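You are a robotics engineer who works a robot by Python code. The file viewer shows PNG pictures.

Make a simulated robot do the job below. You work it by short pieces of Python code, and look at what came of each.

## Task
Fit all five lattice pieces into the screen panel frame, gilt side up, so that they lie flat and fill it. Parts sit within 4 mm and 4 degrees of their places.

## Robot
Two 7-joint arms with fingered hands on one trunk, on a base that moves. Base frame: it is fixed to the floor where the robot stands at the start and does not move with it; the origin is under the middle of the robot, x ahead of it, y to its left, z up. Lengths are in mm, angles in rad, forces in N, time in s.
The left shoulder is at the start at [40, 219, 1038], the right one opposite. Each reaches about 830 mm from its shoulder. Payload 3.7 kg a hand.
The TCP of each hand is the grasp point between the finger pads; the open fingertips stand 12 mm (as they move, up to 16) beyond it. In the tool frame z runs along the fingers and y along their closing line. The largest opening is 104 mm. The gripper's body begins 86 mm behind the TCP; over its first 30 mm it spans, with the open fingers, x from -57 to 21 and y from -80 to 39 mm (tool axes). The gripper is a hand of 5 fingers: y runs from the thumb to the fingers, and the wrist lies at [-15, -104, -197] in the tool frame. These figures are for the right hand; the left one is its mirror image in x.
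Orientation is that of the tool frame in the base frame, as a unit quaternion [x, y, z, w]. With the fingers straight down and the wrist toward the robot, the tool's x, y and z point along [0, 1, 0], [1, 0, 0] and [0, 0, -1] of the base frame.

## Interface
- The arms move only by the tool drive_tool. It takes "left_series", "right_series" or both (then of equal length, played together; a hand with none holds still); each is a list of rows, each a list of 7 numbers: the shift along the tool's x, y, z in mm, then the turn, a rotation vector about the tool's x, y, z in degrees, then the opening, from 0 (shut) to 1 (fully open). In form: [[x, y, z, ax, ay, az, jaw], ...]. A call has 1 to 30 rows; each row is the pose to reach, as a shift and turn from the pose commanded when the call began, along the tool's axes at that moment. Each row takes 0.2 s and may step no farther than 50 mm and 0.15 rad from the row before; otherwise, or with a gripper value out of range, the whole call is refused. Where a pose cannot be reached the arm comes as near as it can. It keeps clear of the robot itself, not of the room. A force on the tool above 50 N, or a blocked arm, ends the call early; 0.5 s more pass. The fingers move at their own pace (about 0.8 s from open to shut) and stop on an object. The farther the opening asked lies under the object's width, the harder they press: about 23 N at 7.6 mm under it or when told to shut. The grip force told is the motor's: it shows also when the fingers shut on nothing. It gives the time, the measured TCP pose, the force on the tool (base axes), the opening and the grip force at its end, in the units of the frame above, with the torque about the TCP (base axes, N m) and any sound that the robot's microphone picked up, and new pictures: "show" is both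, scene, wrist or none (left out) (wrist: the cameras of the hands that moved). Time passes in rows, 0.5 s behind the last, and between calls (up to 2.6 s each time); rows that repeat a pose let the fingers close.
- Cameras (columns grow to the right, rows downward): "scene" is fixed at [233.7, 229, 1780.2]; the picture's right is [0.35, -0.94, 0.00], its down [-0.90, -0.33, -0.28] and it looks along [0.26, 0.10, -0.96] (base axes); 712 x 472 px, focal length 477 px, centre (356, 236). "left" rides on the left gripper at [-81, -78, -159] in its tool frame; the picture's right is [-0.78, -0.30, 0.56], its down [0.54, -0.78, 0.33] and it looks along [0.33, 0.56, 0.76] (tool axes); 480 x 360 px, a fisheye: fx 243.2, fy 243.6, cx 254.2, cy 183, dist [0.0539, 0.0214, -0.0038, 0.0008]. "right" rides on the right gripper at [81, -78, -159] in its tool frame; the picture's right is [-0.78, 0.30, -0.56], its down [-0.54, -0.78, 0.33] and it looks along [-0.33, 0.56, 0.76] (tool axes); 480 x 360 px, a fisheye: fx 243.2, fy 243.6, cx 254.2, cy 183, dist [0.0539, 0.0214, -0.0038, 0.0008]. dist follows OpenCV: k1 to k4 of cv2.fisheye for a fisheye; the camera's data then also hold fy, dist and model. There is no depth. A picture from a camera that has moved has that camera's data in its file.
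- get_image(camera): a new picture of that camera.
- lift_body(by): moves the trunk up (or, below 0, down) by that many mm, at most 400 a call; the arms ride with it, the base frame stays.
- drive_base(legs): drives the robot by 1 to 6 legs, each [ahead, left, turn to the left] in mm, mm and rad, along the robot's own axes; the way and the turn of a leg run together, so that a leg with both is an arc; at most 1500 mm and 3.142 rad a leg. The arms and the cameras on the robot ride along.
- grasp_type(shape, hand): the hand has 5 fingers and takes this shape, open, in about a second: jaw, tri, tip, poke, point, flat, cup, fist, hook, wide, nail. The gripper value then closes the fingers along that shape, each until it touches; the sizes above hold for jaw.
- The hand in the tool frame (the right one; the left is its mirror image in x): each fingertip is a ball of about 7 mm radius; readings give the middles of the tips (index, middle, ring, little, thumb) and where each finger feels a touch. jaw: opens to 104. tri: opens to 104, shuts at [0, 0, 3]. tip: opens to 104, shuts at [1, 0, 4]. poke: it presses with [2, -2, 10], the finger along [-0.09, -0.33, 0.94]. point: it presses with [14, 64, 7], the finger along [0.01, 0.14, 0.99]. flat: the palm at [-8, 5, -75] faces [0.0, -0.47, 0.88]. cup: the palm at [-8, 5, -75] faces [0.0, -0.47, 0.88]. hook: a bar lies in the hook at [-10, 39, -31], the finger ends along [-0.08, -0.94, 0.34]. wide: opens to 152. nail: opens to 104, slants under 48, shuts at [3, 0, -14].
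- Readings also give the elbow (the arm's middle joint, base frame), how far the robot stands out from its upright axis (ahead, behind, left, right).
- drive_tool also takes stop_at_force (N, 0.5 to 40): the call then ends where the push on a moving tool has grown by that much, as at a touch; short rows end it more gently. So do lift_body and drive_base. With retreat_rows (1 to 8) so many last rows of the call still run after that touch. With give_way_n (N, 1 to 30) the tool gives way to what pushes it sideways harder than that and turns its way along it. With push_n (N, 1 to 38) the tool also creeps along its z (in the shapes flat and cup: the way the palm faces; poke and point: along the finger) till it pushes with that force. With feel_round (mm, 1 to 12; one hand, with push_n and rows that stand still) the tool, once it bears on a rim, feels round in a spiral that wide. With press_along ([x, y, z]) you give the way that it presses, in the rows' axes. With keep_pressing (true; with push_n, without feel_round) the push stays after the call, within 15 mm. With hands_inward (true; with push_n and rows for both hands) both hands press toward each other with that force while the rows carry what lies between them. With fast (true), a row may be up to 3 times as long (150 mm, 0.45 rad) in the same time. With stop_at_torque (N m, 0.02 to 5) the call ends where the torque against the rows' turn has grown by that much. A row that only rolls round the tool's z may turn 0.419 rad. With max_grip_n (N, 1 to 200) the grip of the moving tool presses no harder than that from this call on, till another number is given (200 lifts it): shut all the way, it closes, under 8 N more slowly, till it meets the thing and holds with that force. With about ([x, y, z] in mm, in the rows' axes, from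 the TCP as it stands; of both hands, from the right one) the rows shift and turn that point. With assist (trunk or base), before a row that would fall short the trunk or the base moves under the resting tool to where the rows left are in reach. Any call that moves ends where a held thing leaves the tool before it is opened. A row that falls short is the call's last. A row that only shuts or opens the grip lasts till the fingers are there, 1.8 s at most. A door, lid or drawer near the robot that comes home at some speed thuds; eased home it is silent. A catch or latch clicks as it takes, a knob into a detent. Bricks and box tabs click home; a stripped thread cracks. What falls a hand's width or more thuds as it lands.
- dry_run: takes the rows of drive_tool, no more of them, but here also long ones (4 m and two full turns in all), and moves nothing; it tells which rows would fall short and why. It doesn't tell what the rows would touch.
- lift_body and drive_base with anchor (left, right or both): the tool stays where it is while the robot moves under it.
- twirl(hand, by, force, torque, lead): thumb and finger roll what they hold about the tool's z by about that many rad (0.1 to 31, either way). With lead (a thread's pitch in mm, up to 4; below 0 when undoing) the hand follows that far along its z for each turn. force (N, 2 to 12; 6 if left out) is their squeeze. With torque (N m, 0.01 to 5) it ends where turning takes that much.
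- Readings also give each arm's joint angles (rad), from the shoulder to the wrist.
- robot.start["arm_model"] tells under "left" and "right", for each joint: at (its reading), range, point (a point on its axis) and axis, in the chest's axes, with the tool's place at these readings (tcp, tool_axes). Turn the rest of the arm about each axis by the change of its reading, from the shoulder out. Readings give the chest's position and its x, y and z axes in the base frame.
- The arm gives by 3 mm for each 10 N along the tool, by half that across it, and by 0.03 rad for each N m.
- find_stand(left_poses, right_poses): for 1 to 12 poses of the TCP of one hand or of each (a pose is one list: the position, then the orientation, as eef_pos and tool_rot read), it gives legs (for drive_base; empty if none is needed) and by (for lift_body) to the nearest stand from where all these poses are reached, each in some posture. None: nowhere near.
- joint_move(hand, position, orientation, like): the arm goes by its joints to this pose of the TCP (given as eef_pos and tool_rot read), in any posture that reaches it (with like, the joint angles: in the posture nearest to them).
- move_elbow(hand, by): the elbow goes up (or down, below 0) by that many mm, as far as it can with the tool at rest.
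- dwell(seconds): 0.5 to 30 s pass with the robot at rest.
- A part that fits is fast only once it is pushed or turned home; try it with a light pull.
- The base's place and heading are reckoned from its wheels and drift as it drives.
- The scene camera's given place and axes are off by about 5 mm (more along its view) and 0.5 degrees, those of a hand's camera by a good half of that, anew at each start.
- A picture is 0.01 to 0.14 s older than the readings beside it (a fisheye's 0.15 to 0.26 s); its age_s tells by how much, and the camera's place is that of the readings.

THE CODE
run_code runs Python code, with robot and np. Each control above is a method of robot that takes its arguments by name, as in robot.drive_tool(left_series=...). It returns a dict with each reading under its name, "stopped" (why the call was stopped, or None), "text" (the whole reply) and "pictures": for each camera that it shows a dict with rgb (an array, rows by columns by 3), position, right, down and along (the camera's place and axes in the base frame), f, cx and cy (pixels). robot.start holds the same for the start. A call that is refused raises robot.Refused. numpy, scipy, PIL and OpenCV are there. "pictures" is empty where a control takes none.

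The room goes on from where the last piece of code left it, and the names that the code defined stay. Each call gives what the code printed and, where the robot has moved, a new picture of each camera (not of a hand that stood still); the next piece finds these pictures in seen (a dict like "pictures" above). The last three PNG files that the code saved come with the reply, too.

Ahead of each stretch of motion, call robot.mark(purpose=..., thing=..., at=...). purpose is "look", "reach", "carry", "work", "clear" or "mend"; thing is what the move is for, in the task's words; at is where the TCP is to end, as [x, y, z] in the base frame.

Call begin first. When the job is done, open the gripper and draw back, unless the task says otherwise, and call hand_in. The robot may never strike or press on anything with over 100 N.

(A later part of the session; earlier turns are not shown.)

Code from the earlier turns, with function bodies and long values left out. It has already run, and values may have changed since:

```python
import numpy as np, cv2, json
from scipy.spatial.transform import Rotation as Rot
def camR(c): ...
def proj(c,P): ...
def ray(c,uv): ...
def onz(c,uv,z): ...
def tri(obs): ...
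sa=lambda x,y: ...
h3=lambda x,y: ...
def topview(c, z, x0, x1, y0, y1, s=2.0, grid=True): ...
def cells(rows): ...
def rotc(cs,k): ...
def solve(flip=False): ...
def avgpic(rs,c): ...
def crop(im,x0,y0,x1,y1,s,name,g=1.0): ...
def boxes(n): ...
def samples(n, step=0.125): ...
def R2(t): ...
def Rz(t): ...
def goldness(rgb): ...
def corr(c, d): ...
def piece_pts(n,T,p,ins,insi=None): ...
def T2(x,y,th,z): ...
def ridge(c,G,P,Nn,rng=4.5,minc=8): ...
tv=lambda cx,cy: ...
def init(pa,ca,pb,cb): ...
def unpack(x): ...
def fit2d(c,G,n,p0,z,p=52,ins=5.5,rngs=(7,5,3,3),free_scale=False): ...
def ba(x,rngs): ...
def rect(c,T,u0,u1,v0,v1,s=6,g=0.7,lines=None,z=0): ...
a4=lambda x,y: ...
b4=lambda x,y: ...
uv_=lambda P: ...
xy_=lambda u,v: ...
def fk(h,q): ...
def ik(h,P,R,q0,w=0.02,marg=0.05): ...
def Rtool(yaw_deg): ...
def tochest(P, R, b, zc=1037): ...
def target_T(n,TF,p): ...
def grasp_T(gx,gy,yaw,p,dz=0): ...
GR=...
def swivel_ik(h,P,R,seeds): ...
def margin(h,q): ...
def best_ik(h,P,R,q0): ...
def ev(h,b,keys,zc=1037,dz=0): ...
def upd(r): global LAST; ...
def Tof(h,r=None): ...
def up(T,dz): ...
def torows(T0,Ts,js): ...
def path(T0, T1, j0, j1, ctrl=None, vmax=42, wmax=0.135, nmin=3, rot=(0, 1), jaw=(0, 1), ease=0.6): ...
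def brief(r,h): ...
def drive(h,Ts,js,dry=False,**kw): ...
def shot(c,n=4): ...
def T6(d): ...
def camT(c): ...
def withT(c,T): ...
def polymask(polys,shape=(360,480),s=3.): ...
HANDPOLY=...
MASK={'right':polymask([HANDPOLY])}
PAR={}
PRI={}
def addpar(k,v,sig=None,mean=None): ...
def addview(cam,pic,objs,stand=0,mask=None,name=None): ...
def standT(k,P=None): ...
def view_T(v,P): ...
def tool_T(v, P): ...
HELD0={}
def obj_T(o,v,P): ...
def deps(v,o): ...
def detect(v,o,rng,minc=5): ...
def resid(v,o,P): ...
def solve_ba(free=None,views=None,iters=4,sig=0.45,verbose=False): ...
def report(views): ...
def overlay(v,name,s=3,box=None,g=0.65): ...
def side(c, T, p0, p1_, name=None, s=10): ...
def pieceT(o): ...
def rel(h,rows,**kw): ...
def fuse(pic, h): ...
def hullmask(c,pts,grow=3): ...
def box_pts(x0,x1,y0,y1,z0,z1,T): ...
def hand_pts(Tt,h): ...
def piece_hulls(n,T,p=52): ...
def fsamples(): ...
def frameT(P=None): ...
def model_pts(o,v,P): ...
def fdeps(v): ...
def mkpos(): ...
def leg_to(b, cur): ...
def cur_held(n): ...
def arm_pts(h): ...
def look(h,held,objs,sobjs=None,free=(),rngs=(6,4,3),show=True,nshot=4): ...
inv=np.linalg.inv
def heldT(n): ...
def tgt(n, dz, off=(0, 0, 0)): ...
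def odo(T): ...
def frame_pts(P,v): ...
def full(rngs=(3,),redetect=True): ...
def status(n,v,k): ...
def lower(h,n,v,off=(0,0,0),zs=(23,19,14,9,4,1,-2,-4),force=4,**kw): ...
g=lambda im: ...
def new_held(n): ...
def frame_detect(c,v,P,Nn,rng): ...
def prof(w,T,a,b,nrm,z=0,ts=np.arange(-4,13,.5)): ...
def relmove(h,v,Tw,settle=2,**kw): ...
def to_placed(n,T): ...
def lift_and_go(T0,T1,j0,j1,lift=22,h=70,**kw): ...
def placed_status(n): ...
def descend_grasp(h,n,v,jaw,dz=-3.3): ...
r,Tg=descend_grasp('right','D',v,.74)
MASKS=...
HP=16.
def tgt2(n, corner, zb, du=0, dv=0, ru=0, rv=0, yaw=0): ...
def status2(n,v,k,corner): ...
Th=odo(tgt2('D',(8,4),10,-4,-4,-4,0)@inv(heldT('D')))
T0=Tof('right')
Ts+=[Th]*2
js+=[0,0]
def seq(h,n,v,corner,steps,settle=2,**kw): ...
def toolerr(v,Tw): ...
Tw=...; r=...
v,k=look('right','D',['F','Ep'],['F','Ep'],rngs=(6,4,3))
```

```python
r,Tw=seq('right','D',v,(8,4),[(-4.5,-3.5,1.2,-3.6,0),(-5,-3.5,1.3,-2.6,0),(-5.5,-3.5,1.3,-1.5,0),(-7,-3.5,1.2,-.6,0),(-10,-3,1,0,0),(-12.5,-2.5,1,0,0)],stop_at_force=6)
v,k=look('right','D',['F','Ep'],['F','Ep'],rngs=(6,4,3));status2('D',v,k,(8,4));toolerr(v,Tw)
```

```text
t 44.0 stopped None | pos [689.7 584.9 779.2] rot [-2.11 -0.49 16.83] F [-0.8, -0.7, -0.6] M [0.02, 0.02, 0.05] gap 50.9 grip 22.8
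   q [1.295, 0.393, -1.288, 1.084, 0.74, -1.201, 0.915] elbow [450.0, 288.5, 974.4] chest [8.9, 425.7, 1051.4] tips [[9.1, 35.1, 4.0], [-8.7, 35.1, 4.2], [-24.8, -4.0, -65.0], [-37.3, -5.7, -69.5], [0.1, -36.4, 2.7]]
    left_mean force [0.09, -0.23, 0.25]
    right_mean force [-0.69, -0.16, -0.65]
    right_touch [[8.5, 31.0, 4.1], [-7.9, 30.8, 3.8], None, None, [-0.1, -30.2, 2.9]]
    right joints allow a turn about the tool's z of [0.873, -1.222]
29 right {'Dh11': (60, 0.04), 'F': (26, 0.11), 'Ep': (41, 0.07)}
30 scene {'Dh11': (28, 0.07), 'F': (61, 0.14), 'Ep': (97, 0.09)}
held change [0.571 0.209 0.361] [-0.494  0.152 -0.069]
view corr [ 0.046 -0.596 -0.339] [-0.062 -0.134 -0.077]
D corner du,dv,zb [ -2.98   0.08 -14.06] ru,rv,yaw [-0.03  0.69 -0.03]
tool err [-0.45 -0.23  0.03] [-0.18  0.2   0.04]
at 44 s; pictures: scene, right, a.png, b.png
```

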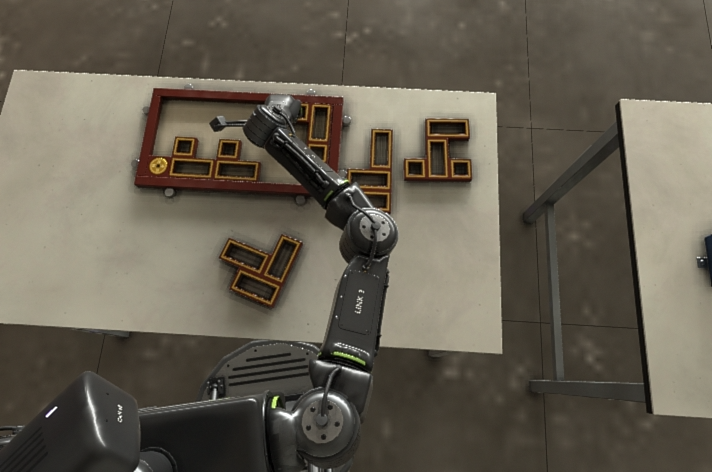

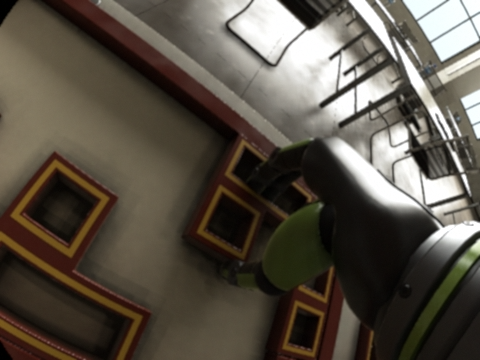

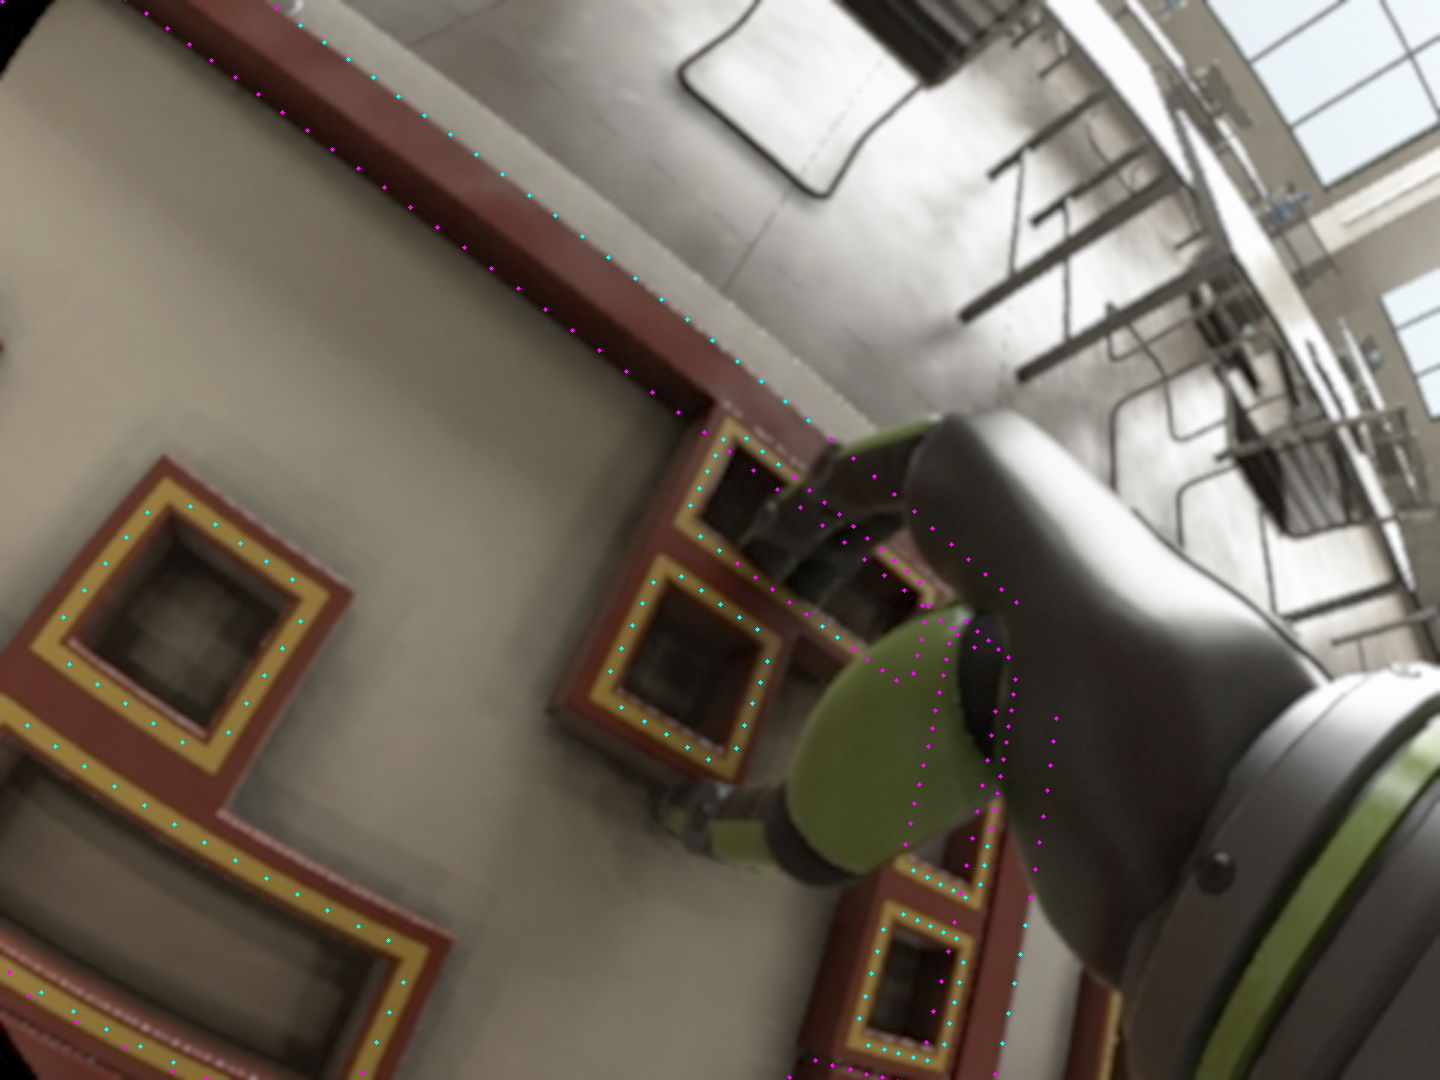

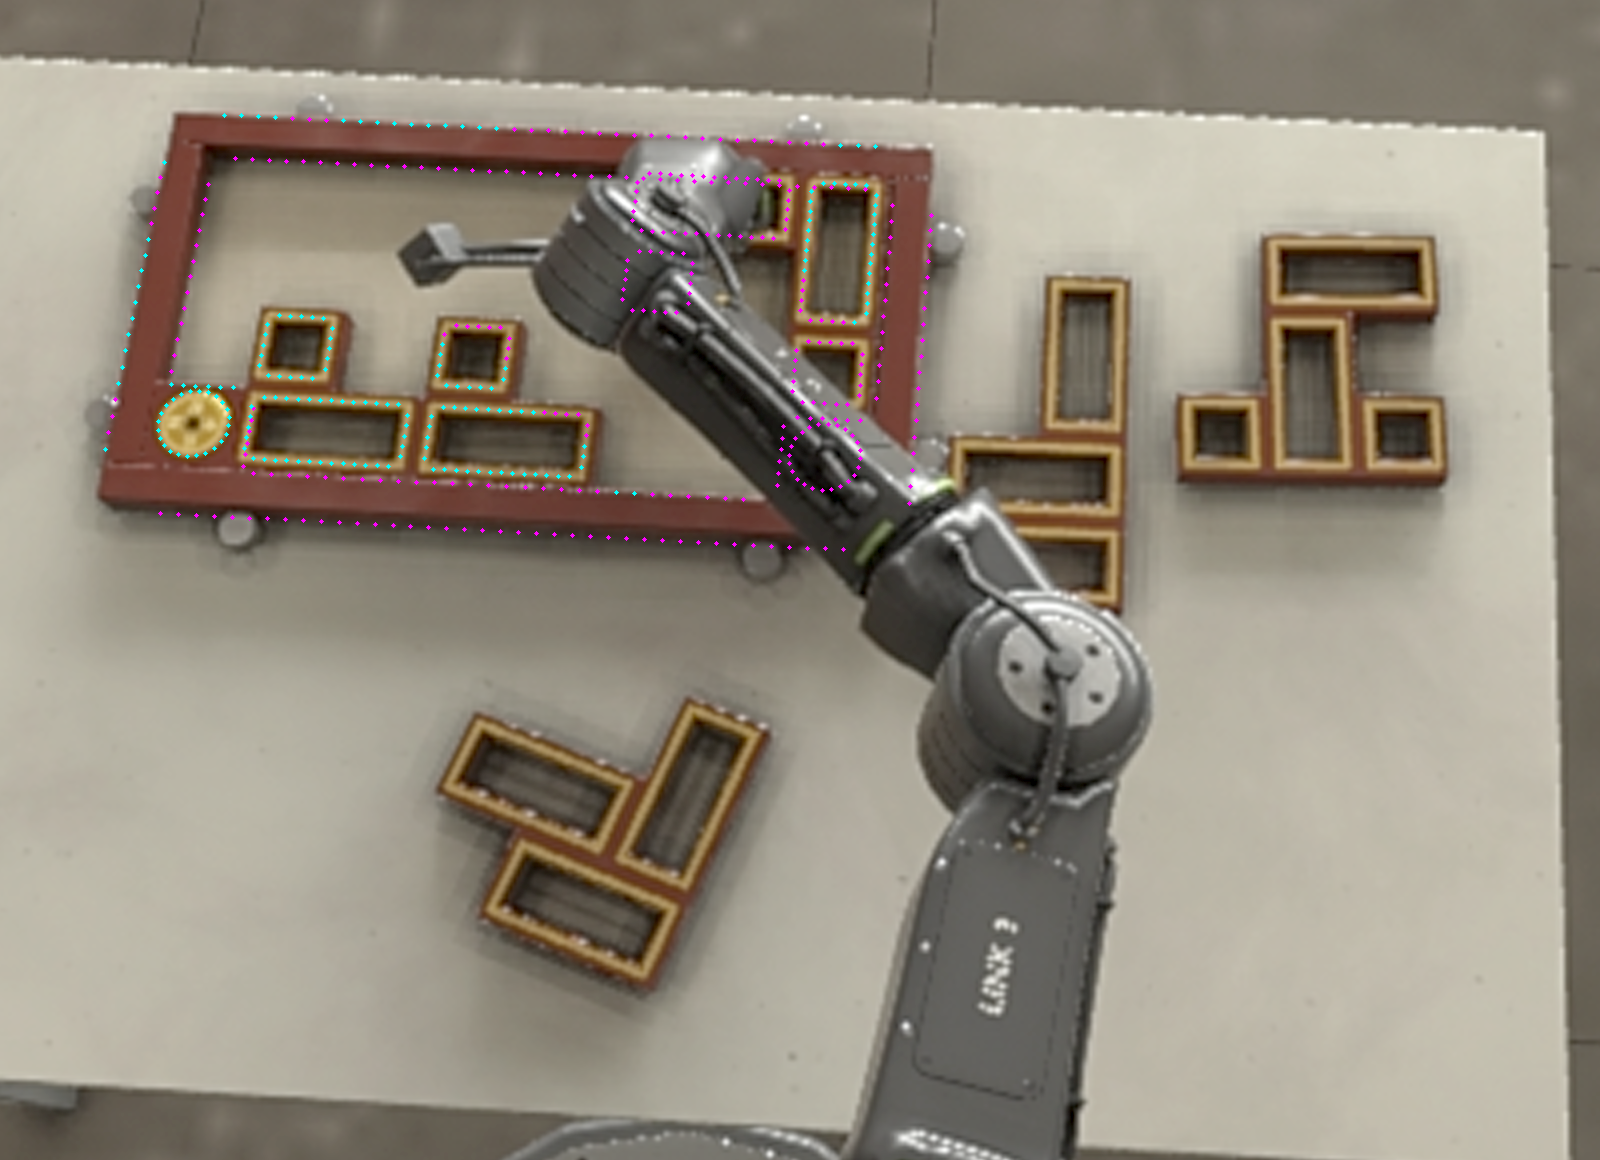

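```python
r,Tw=seq('right','D',v,(8,4),[(-13.8,-1,.4,0,.3),(-14,1.2,.6,0,.1),(-14.6,2.6,.8,0,0)],stop_at_force=7)
def soft(keys,s=(.7,.7,.002)):
    for q in keys: PRI[q]=(PAR[q].copy(),np.array(s))
soft(['F','Ep'])
v,k=look('right','D',['F','Ep'],['F','Ep'],free=['F','Ep'],rngs=(6,4,3));status2('D',v,k,(8,4));toolerr(v,Tw);print(PAR['F']-PRI['F'][0]);placed_status('E')
```

```text
t 45.2 stopped None | pos [692.4 581.4 778.5] rot [-2.6  -0.49 16.83] F [-3.1, 2.0, -0.3] M [0.02, 0.0, 0.06] gap 51.2 grip 22.8
   q [1.293, 0.396, -1.288, 1.08, 0.74, -1.199, 0.904] elbow [447.3, 288.2, 972.8] chest [7.0, 425.9, 1051.3] tips [[9.1, 35.1, 4.0], [-8.7, 35.1, 4.2], [-24.8, -4.0, -65.0], [-37.3, -5.7, -69.5], [1.1, -35.9, 2.5]]
    left_mean force [0.36, 0.09, -0.12]
    right_mean force [-2.69, 1.42, -0.23]
    right_touch [[9.4, 31.8, 3.8], [-8.4, 29.7, 3.9], None, None, [1.2, -31.8, 2.9]]
    right joints allow a turn about the tool's z of [0.873, -1.222]
31 right {'Dh12': (60, 0.04), 'F': (26, 0.09), 'Ep': (41, 0.05)}
32 scene {'Dh12': (28, 0.06), 'F': (62, 0.12), 'Ep': (99, 0.03)}
held change [ 0.083 -0.273 -0.007] [ 0.072 -0.051 -0.157]
view corr [-0.074 -0.53  -0.641] [ 0.005 -0.084 -0.152]
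D corner du,dv,zb [  0.21   0.03 -14.3 ] ru,rv,yaw [-0.12  0.14  0.02]
tool err [-1.7  -0.08  0.61] [-0.06  0.21  0.16]
[ 0.554  0.006 -0.   ]
E placed offset [-0.87 -1.16  2.02] yaw -0.19
at 45 s; pictures: scene, right, a.png, b.png
```

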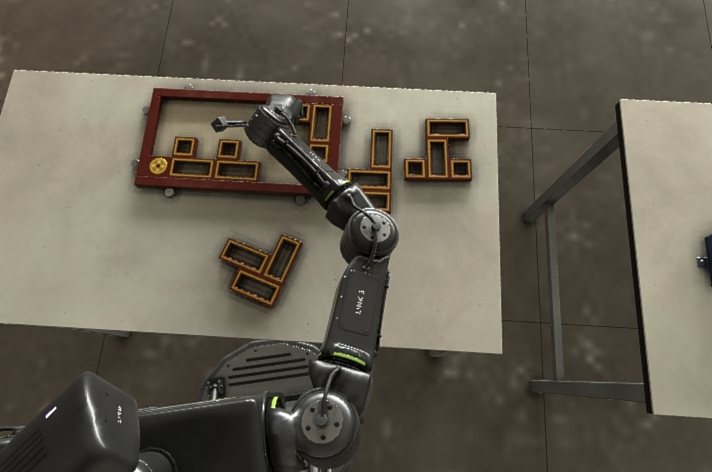

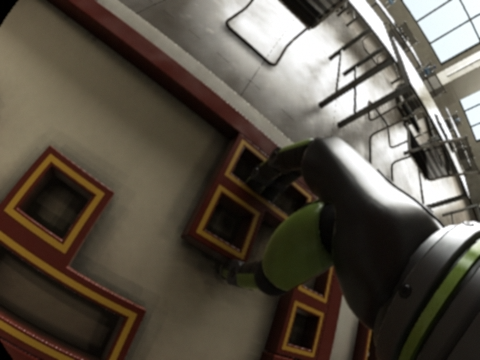

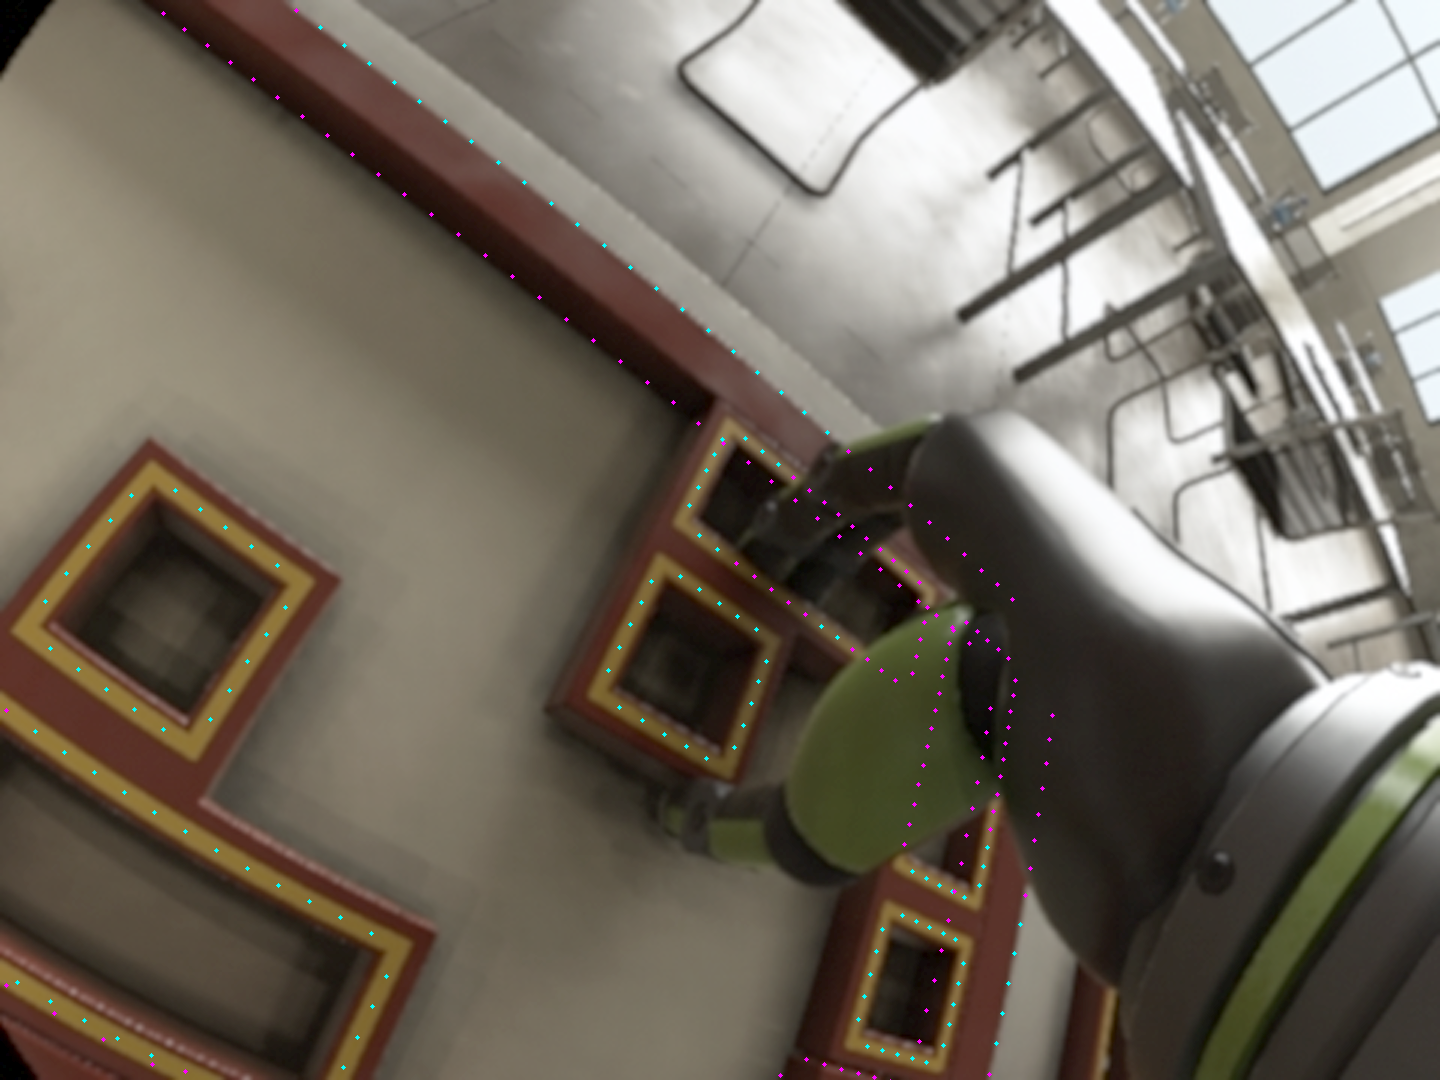

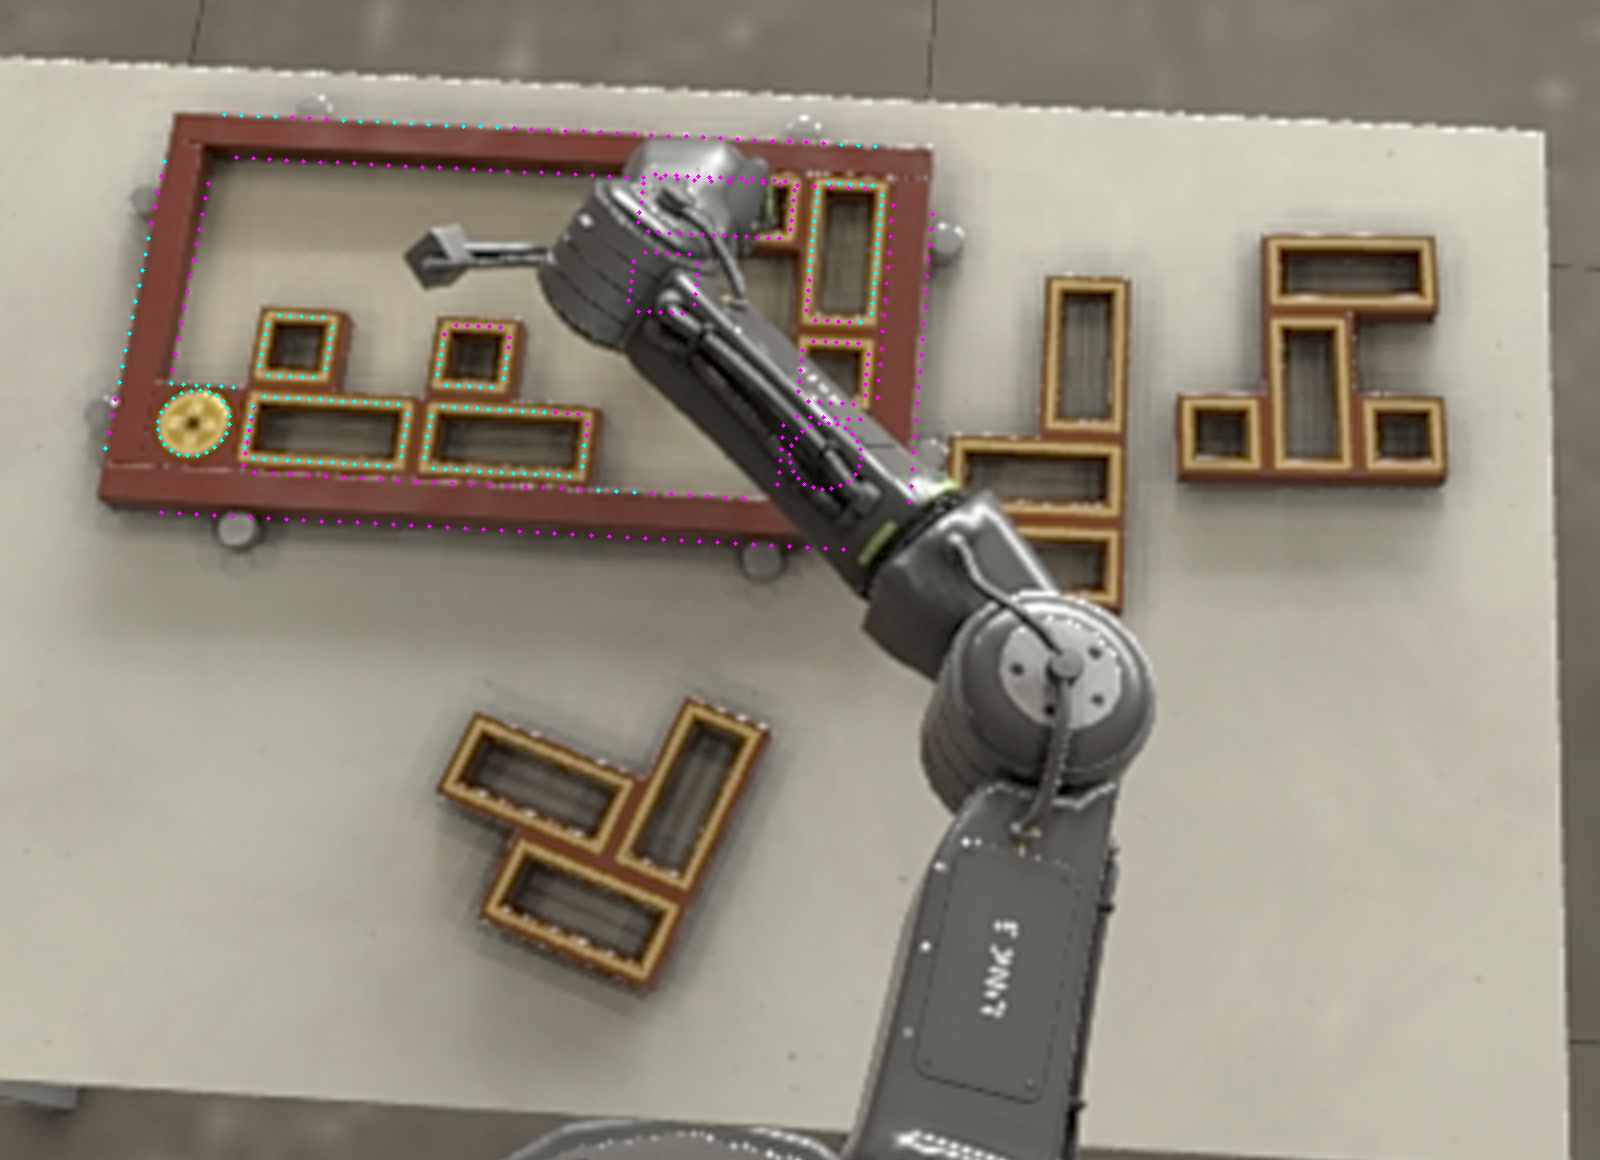

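```python
def frel(h,v,d,jaw):
    T=tool_T(v,PAR);q=T[:3,:3].T@frameT()[:3,:3]@np.array(d,float);return [*q,0,0,0,jaw]
TD_last=obj_T(k,v,PAR);to_placed('D',TD_last)
robot.mark(purpose='clear',thing='lattice piece (D)',at=[float(a) for a in up(Tof('right'),25)[:3,3]])
r=rel('right',[frel('right',v,(-2,-.3,0),0),frel('right',v,(-3.5,-.6,0),0),frel('right',v,(-3.5,-.6,0),0),frel('right',v,(-3.5,-.6,0),.74)])
GR['C']=('C',1.53,1.394,0.7)
TgC=odo(pieceT('C0')@grasp_T(*GR['C'][1:],52,0));T0=Tof('right')
Ts,js=lift_and_go(T0,up(TgC,35),.74,.74,rot=(.08,.9),h=55)
r=drive('right',Ts+[TgC],js+[.74],dry=True)
```

```text
t 47.1 stopped None | pos [692.6 581.9 778.6] rot [-2.76 -0.49 16.83] F [0.0, 0.1, -0.6] M [0.01, 0.02, 0.01] gap 76.9 grip 0.0
   q [1.321, 0.4, -1.333, 1.084, 0.768, -1.196, 0.927] elbow [451.8, 288.5, 979.4] chest [6.9, 425.7, 1047.8] tips [[9.4, 44.6, 4.2], [-8.2, 46.6, 3.6], [-24.7, -7.0, -58.2], [-36.9, -7.6, -63.6], [0.1, -46.9, 3.3]]
    left_mean force [0.06, 0.1, 0.13]
    right_mean force [-0.34, -0.1, 0.06]
    right joints allow a turn about the tool's z of [0.873, -1.222]
13 rows: every row is in reach
right fingertips at the last pose, as now bent (base frame): [[418.0, 528.0, 772.0], [418.0, 511.0, 772.0], [364.0, 496.0, 833.0], [364.0, 484.0, 839.0], [325.0, 522.0, 772.0]]
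at 47 s; pictures: scene, right
```

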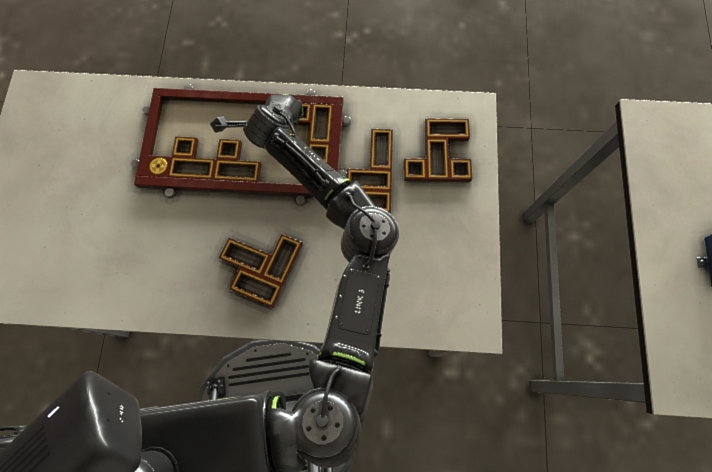

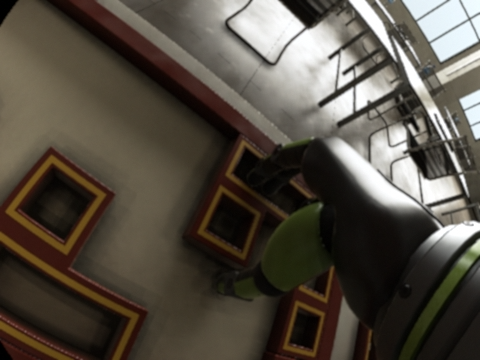

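```python
GR['C']=('C',1.433,1.0,2)
TgC=odo(pieceT('C0')@grasp_T(*GR['C'][1:],52,0));T0=Tof('right')
Ts,js=lift_and_go(T0,up(TgC,28),.74,.31,rot=(.08,.9),h=50,jaw=(.15,.7))
r=drive('right',Ts+[TgC],js+[.31],dry=True)
if 'every row is in reach' in r['text']:
    robot.mark(purpose='reach',thing='lattice piece (C)',at=[float(a) for a in up(TgC,-3)[:3,3]])
    r=drive('right',Ts+[Ts[-1]]*2,js+[.31]*2)
    MASK['right']=polymask([HANDPOLY])
    soft(['F','Ep','Dp'],(1.5,1.5,.01))
    v,k=look('right',None,['C0','F','Ep'],['F','Ep','Dp','A0','B0','C0'],free=['F','Ep','Dp'],rngs=(7,5,3))
    print(inv(pieceT('C0'))@tool_T(v,PAR));placed_status('E');placed_status('D')
```

```text
14 rows: every row is in reach
right fingertips at the last pose, as now bent (base frame): [[397.0, 535.0, 772.0], [398.0, 518.0, 772.0], [344.0, 502.0, 833.0], [344.0, 490.0, 839.0], [305.0, 527.0, 772.0]]
t 50.2 stopped None | pos [349.7 528.  803.4] rot [ 0.   -0.16 -1.13] F [-0.4, -0.8, 0.2] M [-0.03, 0.0, 0.0] gap 32.3 grip 0.0
   q [1.58, 0.339, -1.751, 2.295, 1.04, -1.934, 2.412] elbow [455.7, 310.7, 1043.1] chest [6.8, 424.7, 1043.7] tips [[7.9, 22.5, 4.2], [-7.7, 22.8, 4.3], [-25.2, -6.7, -54.7], [-36.8, -7.5, -61.6], [0.1, -24.0, 3.2]]
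    left_mean force [-0.13, -0.32, -0.22]
    right_mean force [-0.92, -0.16, -0.16]
    right joints allow a turn about the tool's z of [0.698, -1.745]
33 right {'C0': (52, 0.04), 'F': (28, 0.23), 'Ep': (48, 0.05)}
34 scene {'F': (114, 0.11), 'Ep': (112, 0.04), 'Dp': (112, 0.03), 'A0': (62, 0.04), 'B0': (112, 0.04)}
view corr [ 1.377 -0.2   -0.073] [ 0.281 -0.043 -0.023]
[[-0.999 -0.036 -0.002 73.664]
 [-0.036  0.999  0.005 51.182]
 [ 0.001  0.005 -1.    27.988]
 [ 0.     0.     0.     1.   ]]
E placed offset [-0.74 -1.15  2.02] yaw -0.23
D placed offset [ 0.62 -0.09  2.02] yaw -0.01
at 50 s; pictures: scene, right, a.png, b.png
```

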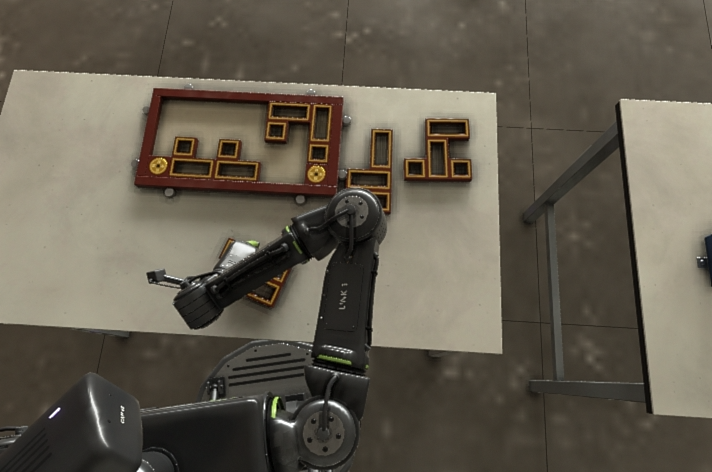

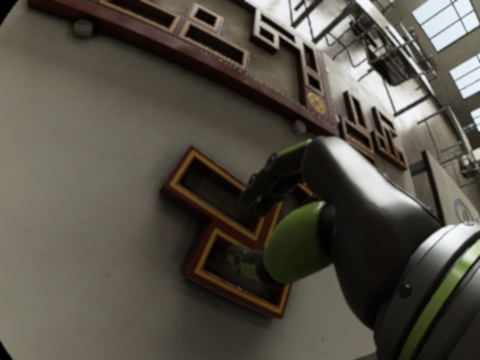

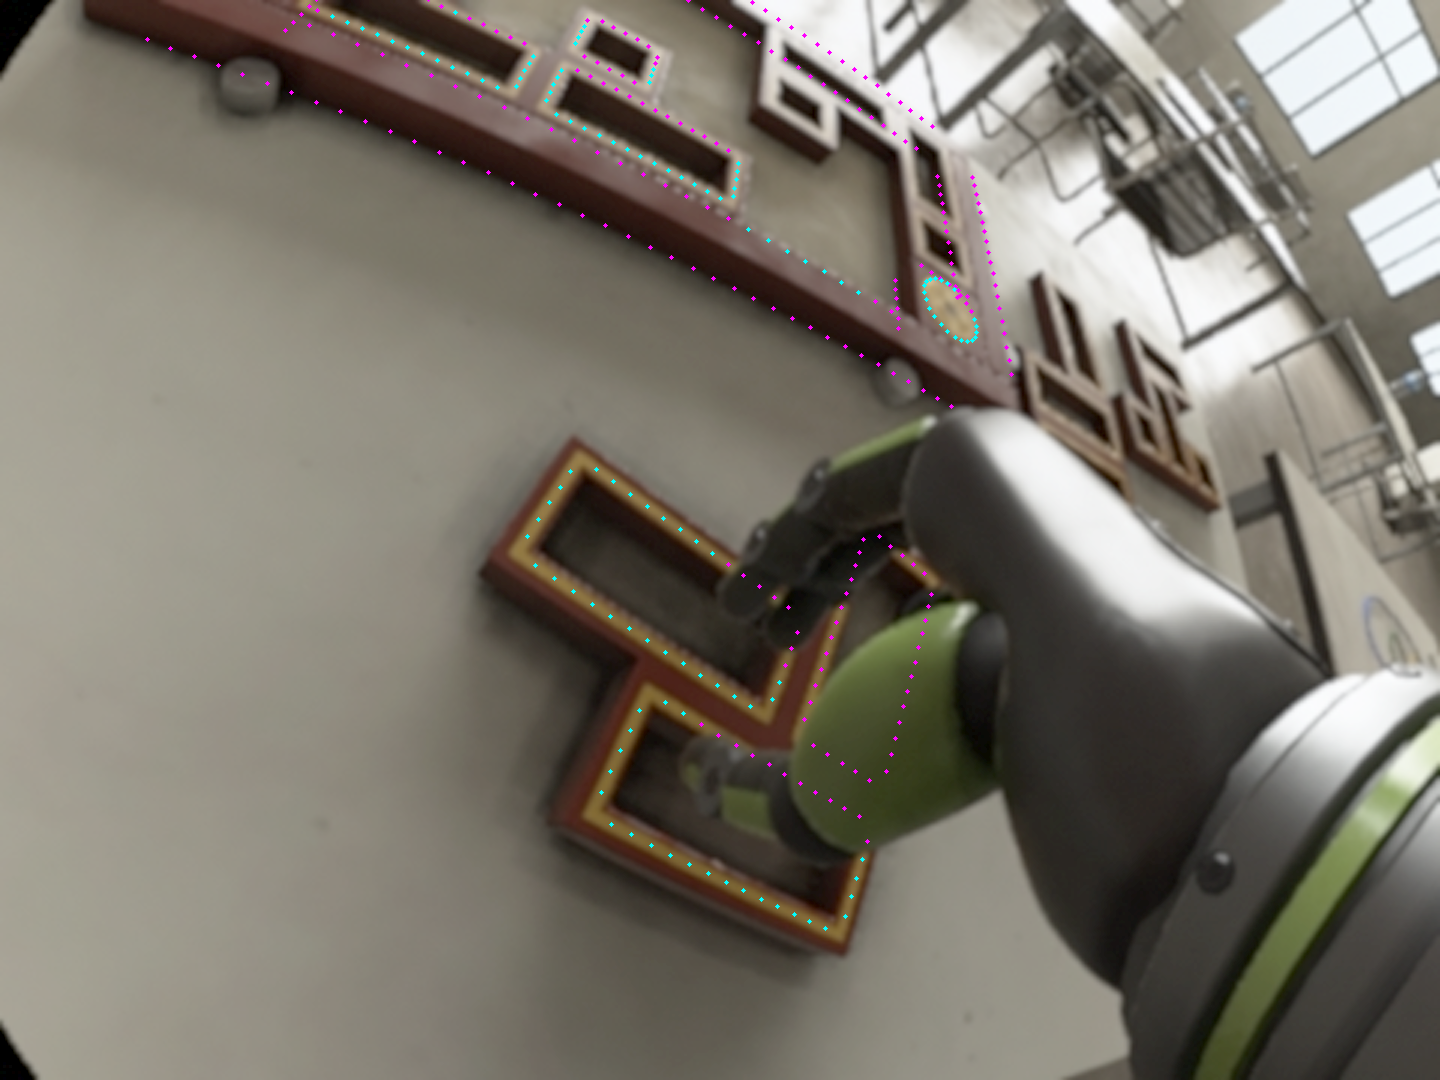

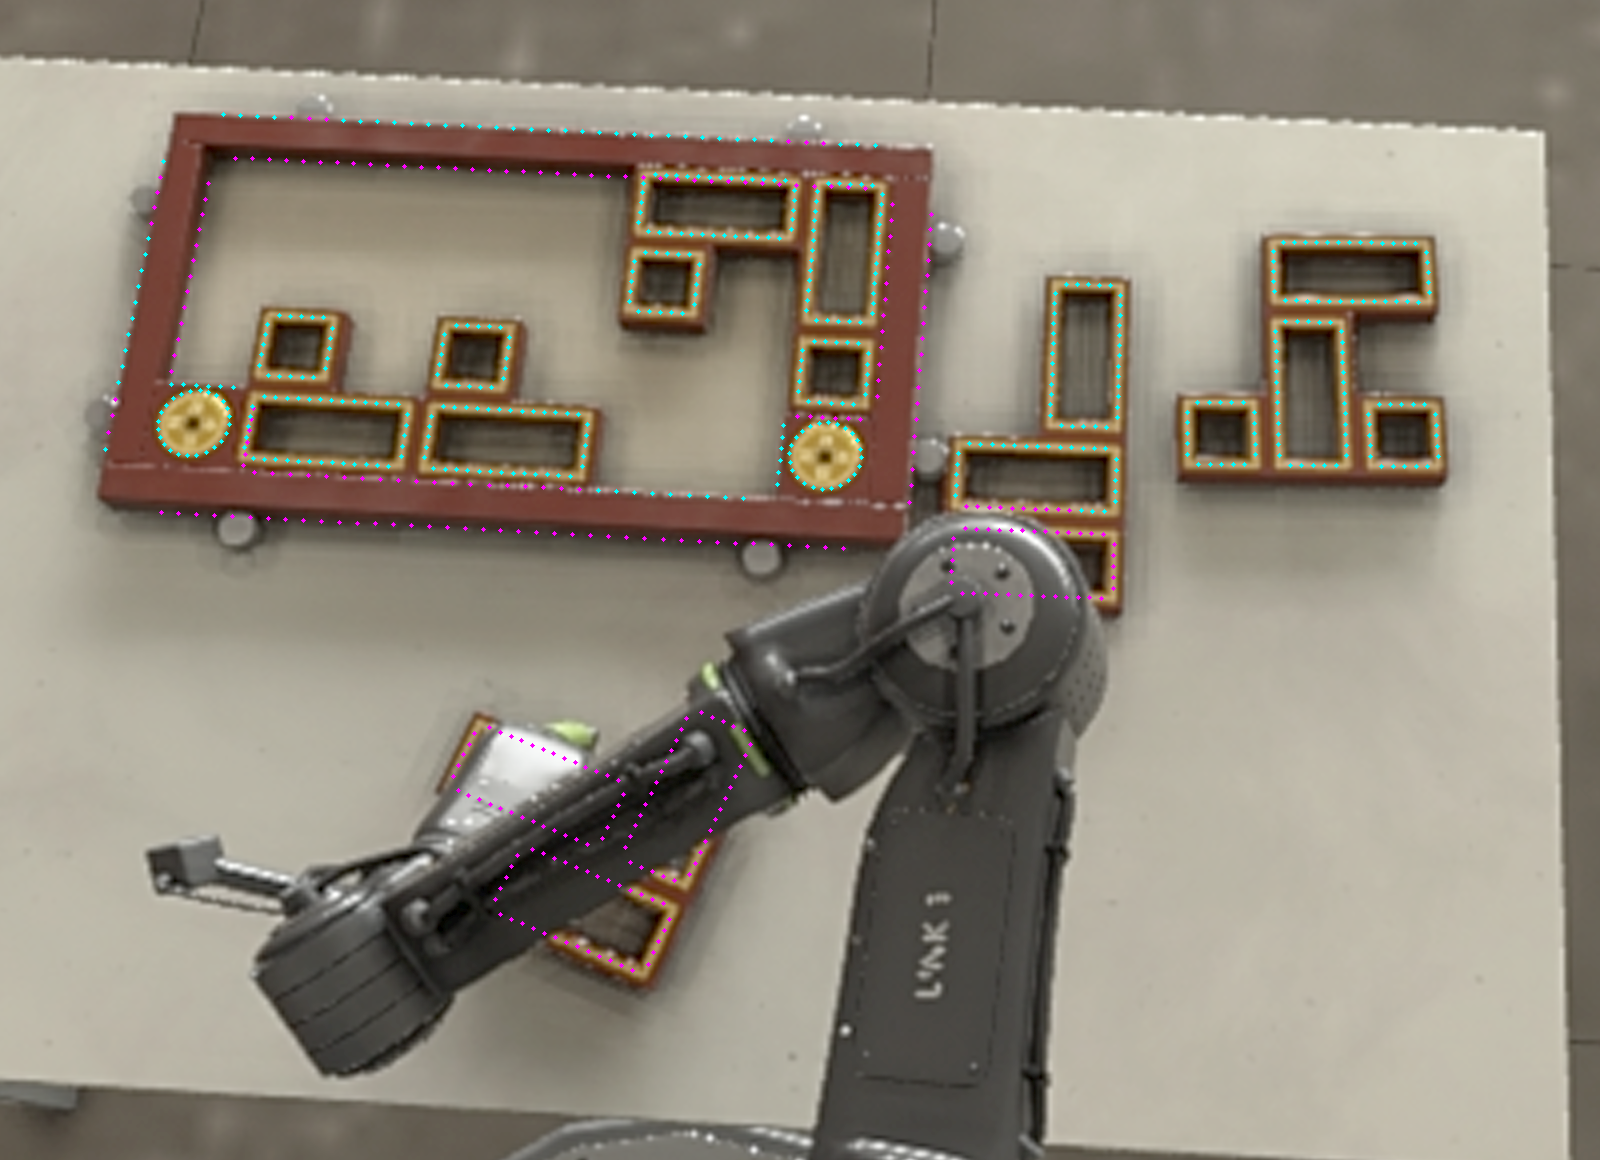

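```python
r,Tg=descend_grasp('right','C',v,.31)
if r['stopped'] is None:
    r=rel('right',[[0,0,0,0,0,0,0]],max_grip_n=16)
    T=Tof('right')
    robot.mark(purpose='carry',thing='lattice piece (C)',at=[float(T[0,3]),float(T[1,3]),float(T[2,3]+42)])
    r=rel('right',[[0,0,-z,0,0,0,0] for z in (4,14,28,38,42,42)])
    HELD0['Ch']=inv(up(Tg,-3.3))@pieceT('C0');addpar('Ch',np.zeros(6),[10,10,10,.2,.2,.2])
    MASK['right']=MASKS['narrow']
    v,k=look('right','C',['F','Ep'],['F','Ep','Dp'],rngs=(8,6,4,3))
    print(inv(heldT('C')))
```

```text
t 52.3 stopped stopped in row 6 (right hand): the force on the tool changed by as much as was asked; the commanded pose now lies on the row's line, as far along as the tool got | pos [350.7 525.4 777.5] rot [-0.08 -0.24 -1.13] F [0.1, -0.2, -0.4] M [-0.01, -0.03, 0.01] gap 32.3 grip 0.0
   q [1.644, 0.305, -1.906, 2.279, 1.026, -1.808, 2.489] elbow [454.0, 318.2, 1060.0] chest [6.8, 424.5, 1042.1] tips [[7.9, 22.5, 4.2], [-7.7, 22.8, 4.3], [-25.2, -6.7, -54.7], [-36.8, -7.5, -61.6], [0.1, -24.0, 3.2]]
    right joints allow a turn about the tool's z of [0.698, -1.745]
    stopped in row 6 (right hand) the force on the tool changed by as much as was asked; the commanded pose now lies on the row's line, as far along as the tool got
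at 52 s; pictures: scene, right
```

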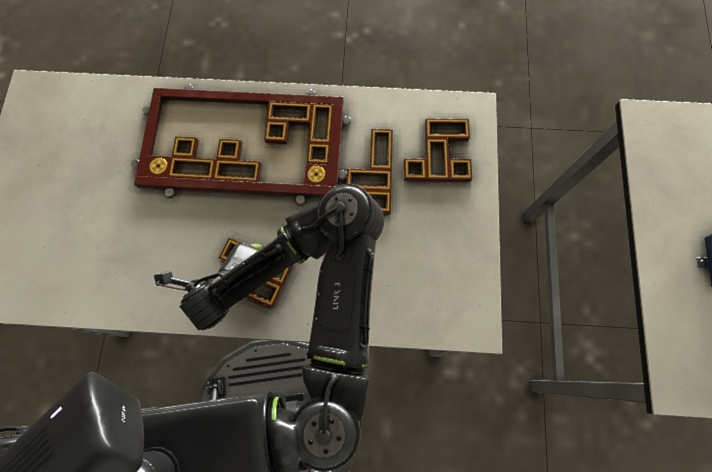

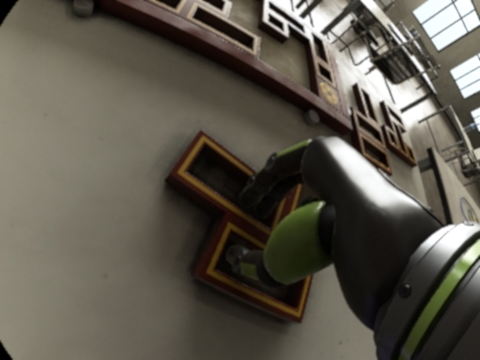

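```python
soft(['C0'],(2,2,.02));c_old=PAR['C0'].copy()
v,k=look('right',None,['C0','F','Ep'],None,free=['C0'],rngs=(5,3))
print(inv(pieceT('C0'))@tool_T(v,PAR),PAR['C0']-c_old)
crop(v['pic']['rgb'],200,140,330,310,8,'b.png',.45)
print(r['text'][r['text'].find('right_eef'):][:700])
```

```text
35 right {'C0': (50, 0.05), 'F': (24, 0.24), 'Ep': (27, 0.04)}
view corr [-0.348 -1.111 -0.387] [0.094 0.008 0.039]
[[-0.999 -0.036  0.001 74.883]
 [-0.036  0.999  0.005 52.967]
 [-0.001  0.005 -1.     0.233]
 [ 0.     0.     0.     1.   ]] [-0.506  0.471 -0.003]
right_eef_pos: [350.7, 525.4, 777.5]
right_tool_rot: [0.714, 0.7, 0.001, 0.002]
right_ft_force: [0.1, -0.2, -0.4]
right_moment: [-0.01, -0.03, 0.01]
right_finger_gap: 32.3
right_finger_force: 0.0
right_shape: tri
right_fingertips: [[7.9, 22.5, 4.2], [-7.7, 22.8, 4.3], [-25.2, -6.7, -54.7], [-36.8, -7.5, -61.6], [0.1, -24.0, 3.2]]
right_joint angles: [1.644, 0.305, -1.906, 2.279, 1.026, -1.808, 2.489]
right_elbow: [454.0, 318.2, 1060.0]
right joints allow a turn about the tool's z of: [0.698, -1.745]
trunk travel left (down, up): [-280.0, 191.0]
robot x, y, heading: [4.1, 425.3, 0.479]
stands out: [411.0, 408.0, 595.0, 366.0]
chest position: [6.8, 424.5, 1042.1]
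chest axes: [[0.8883, 0.4593,
at 52 s; pictures: a.png, b.png
```

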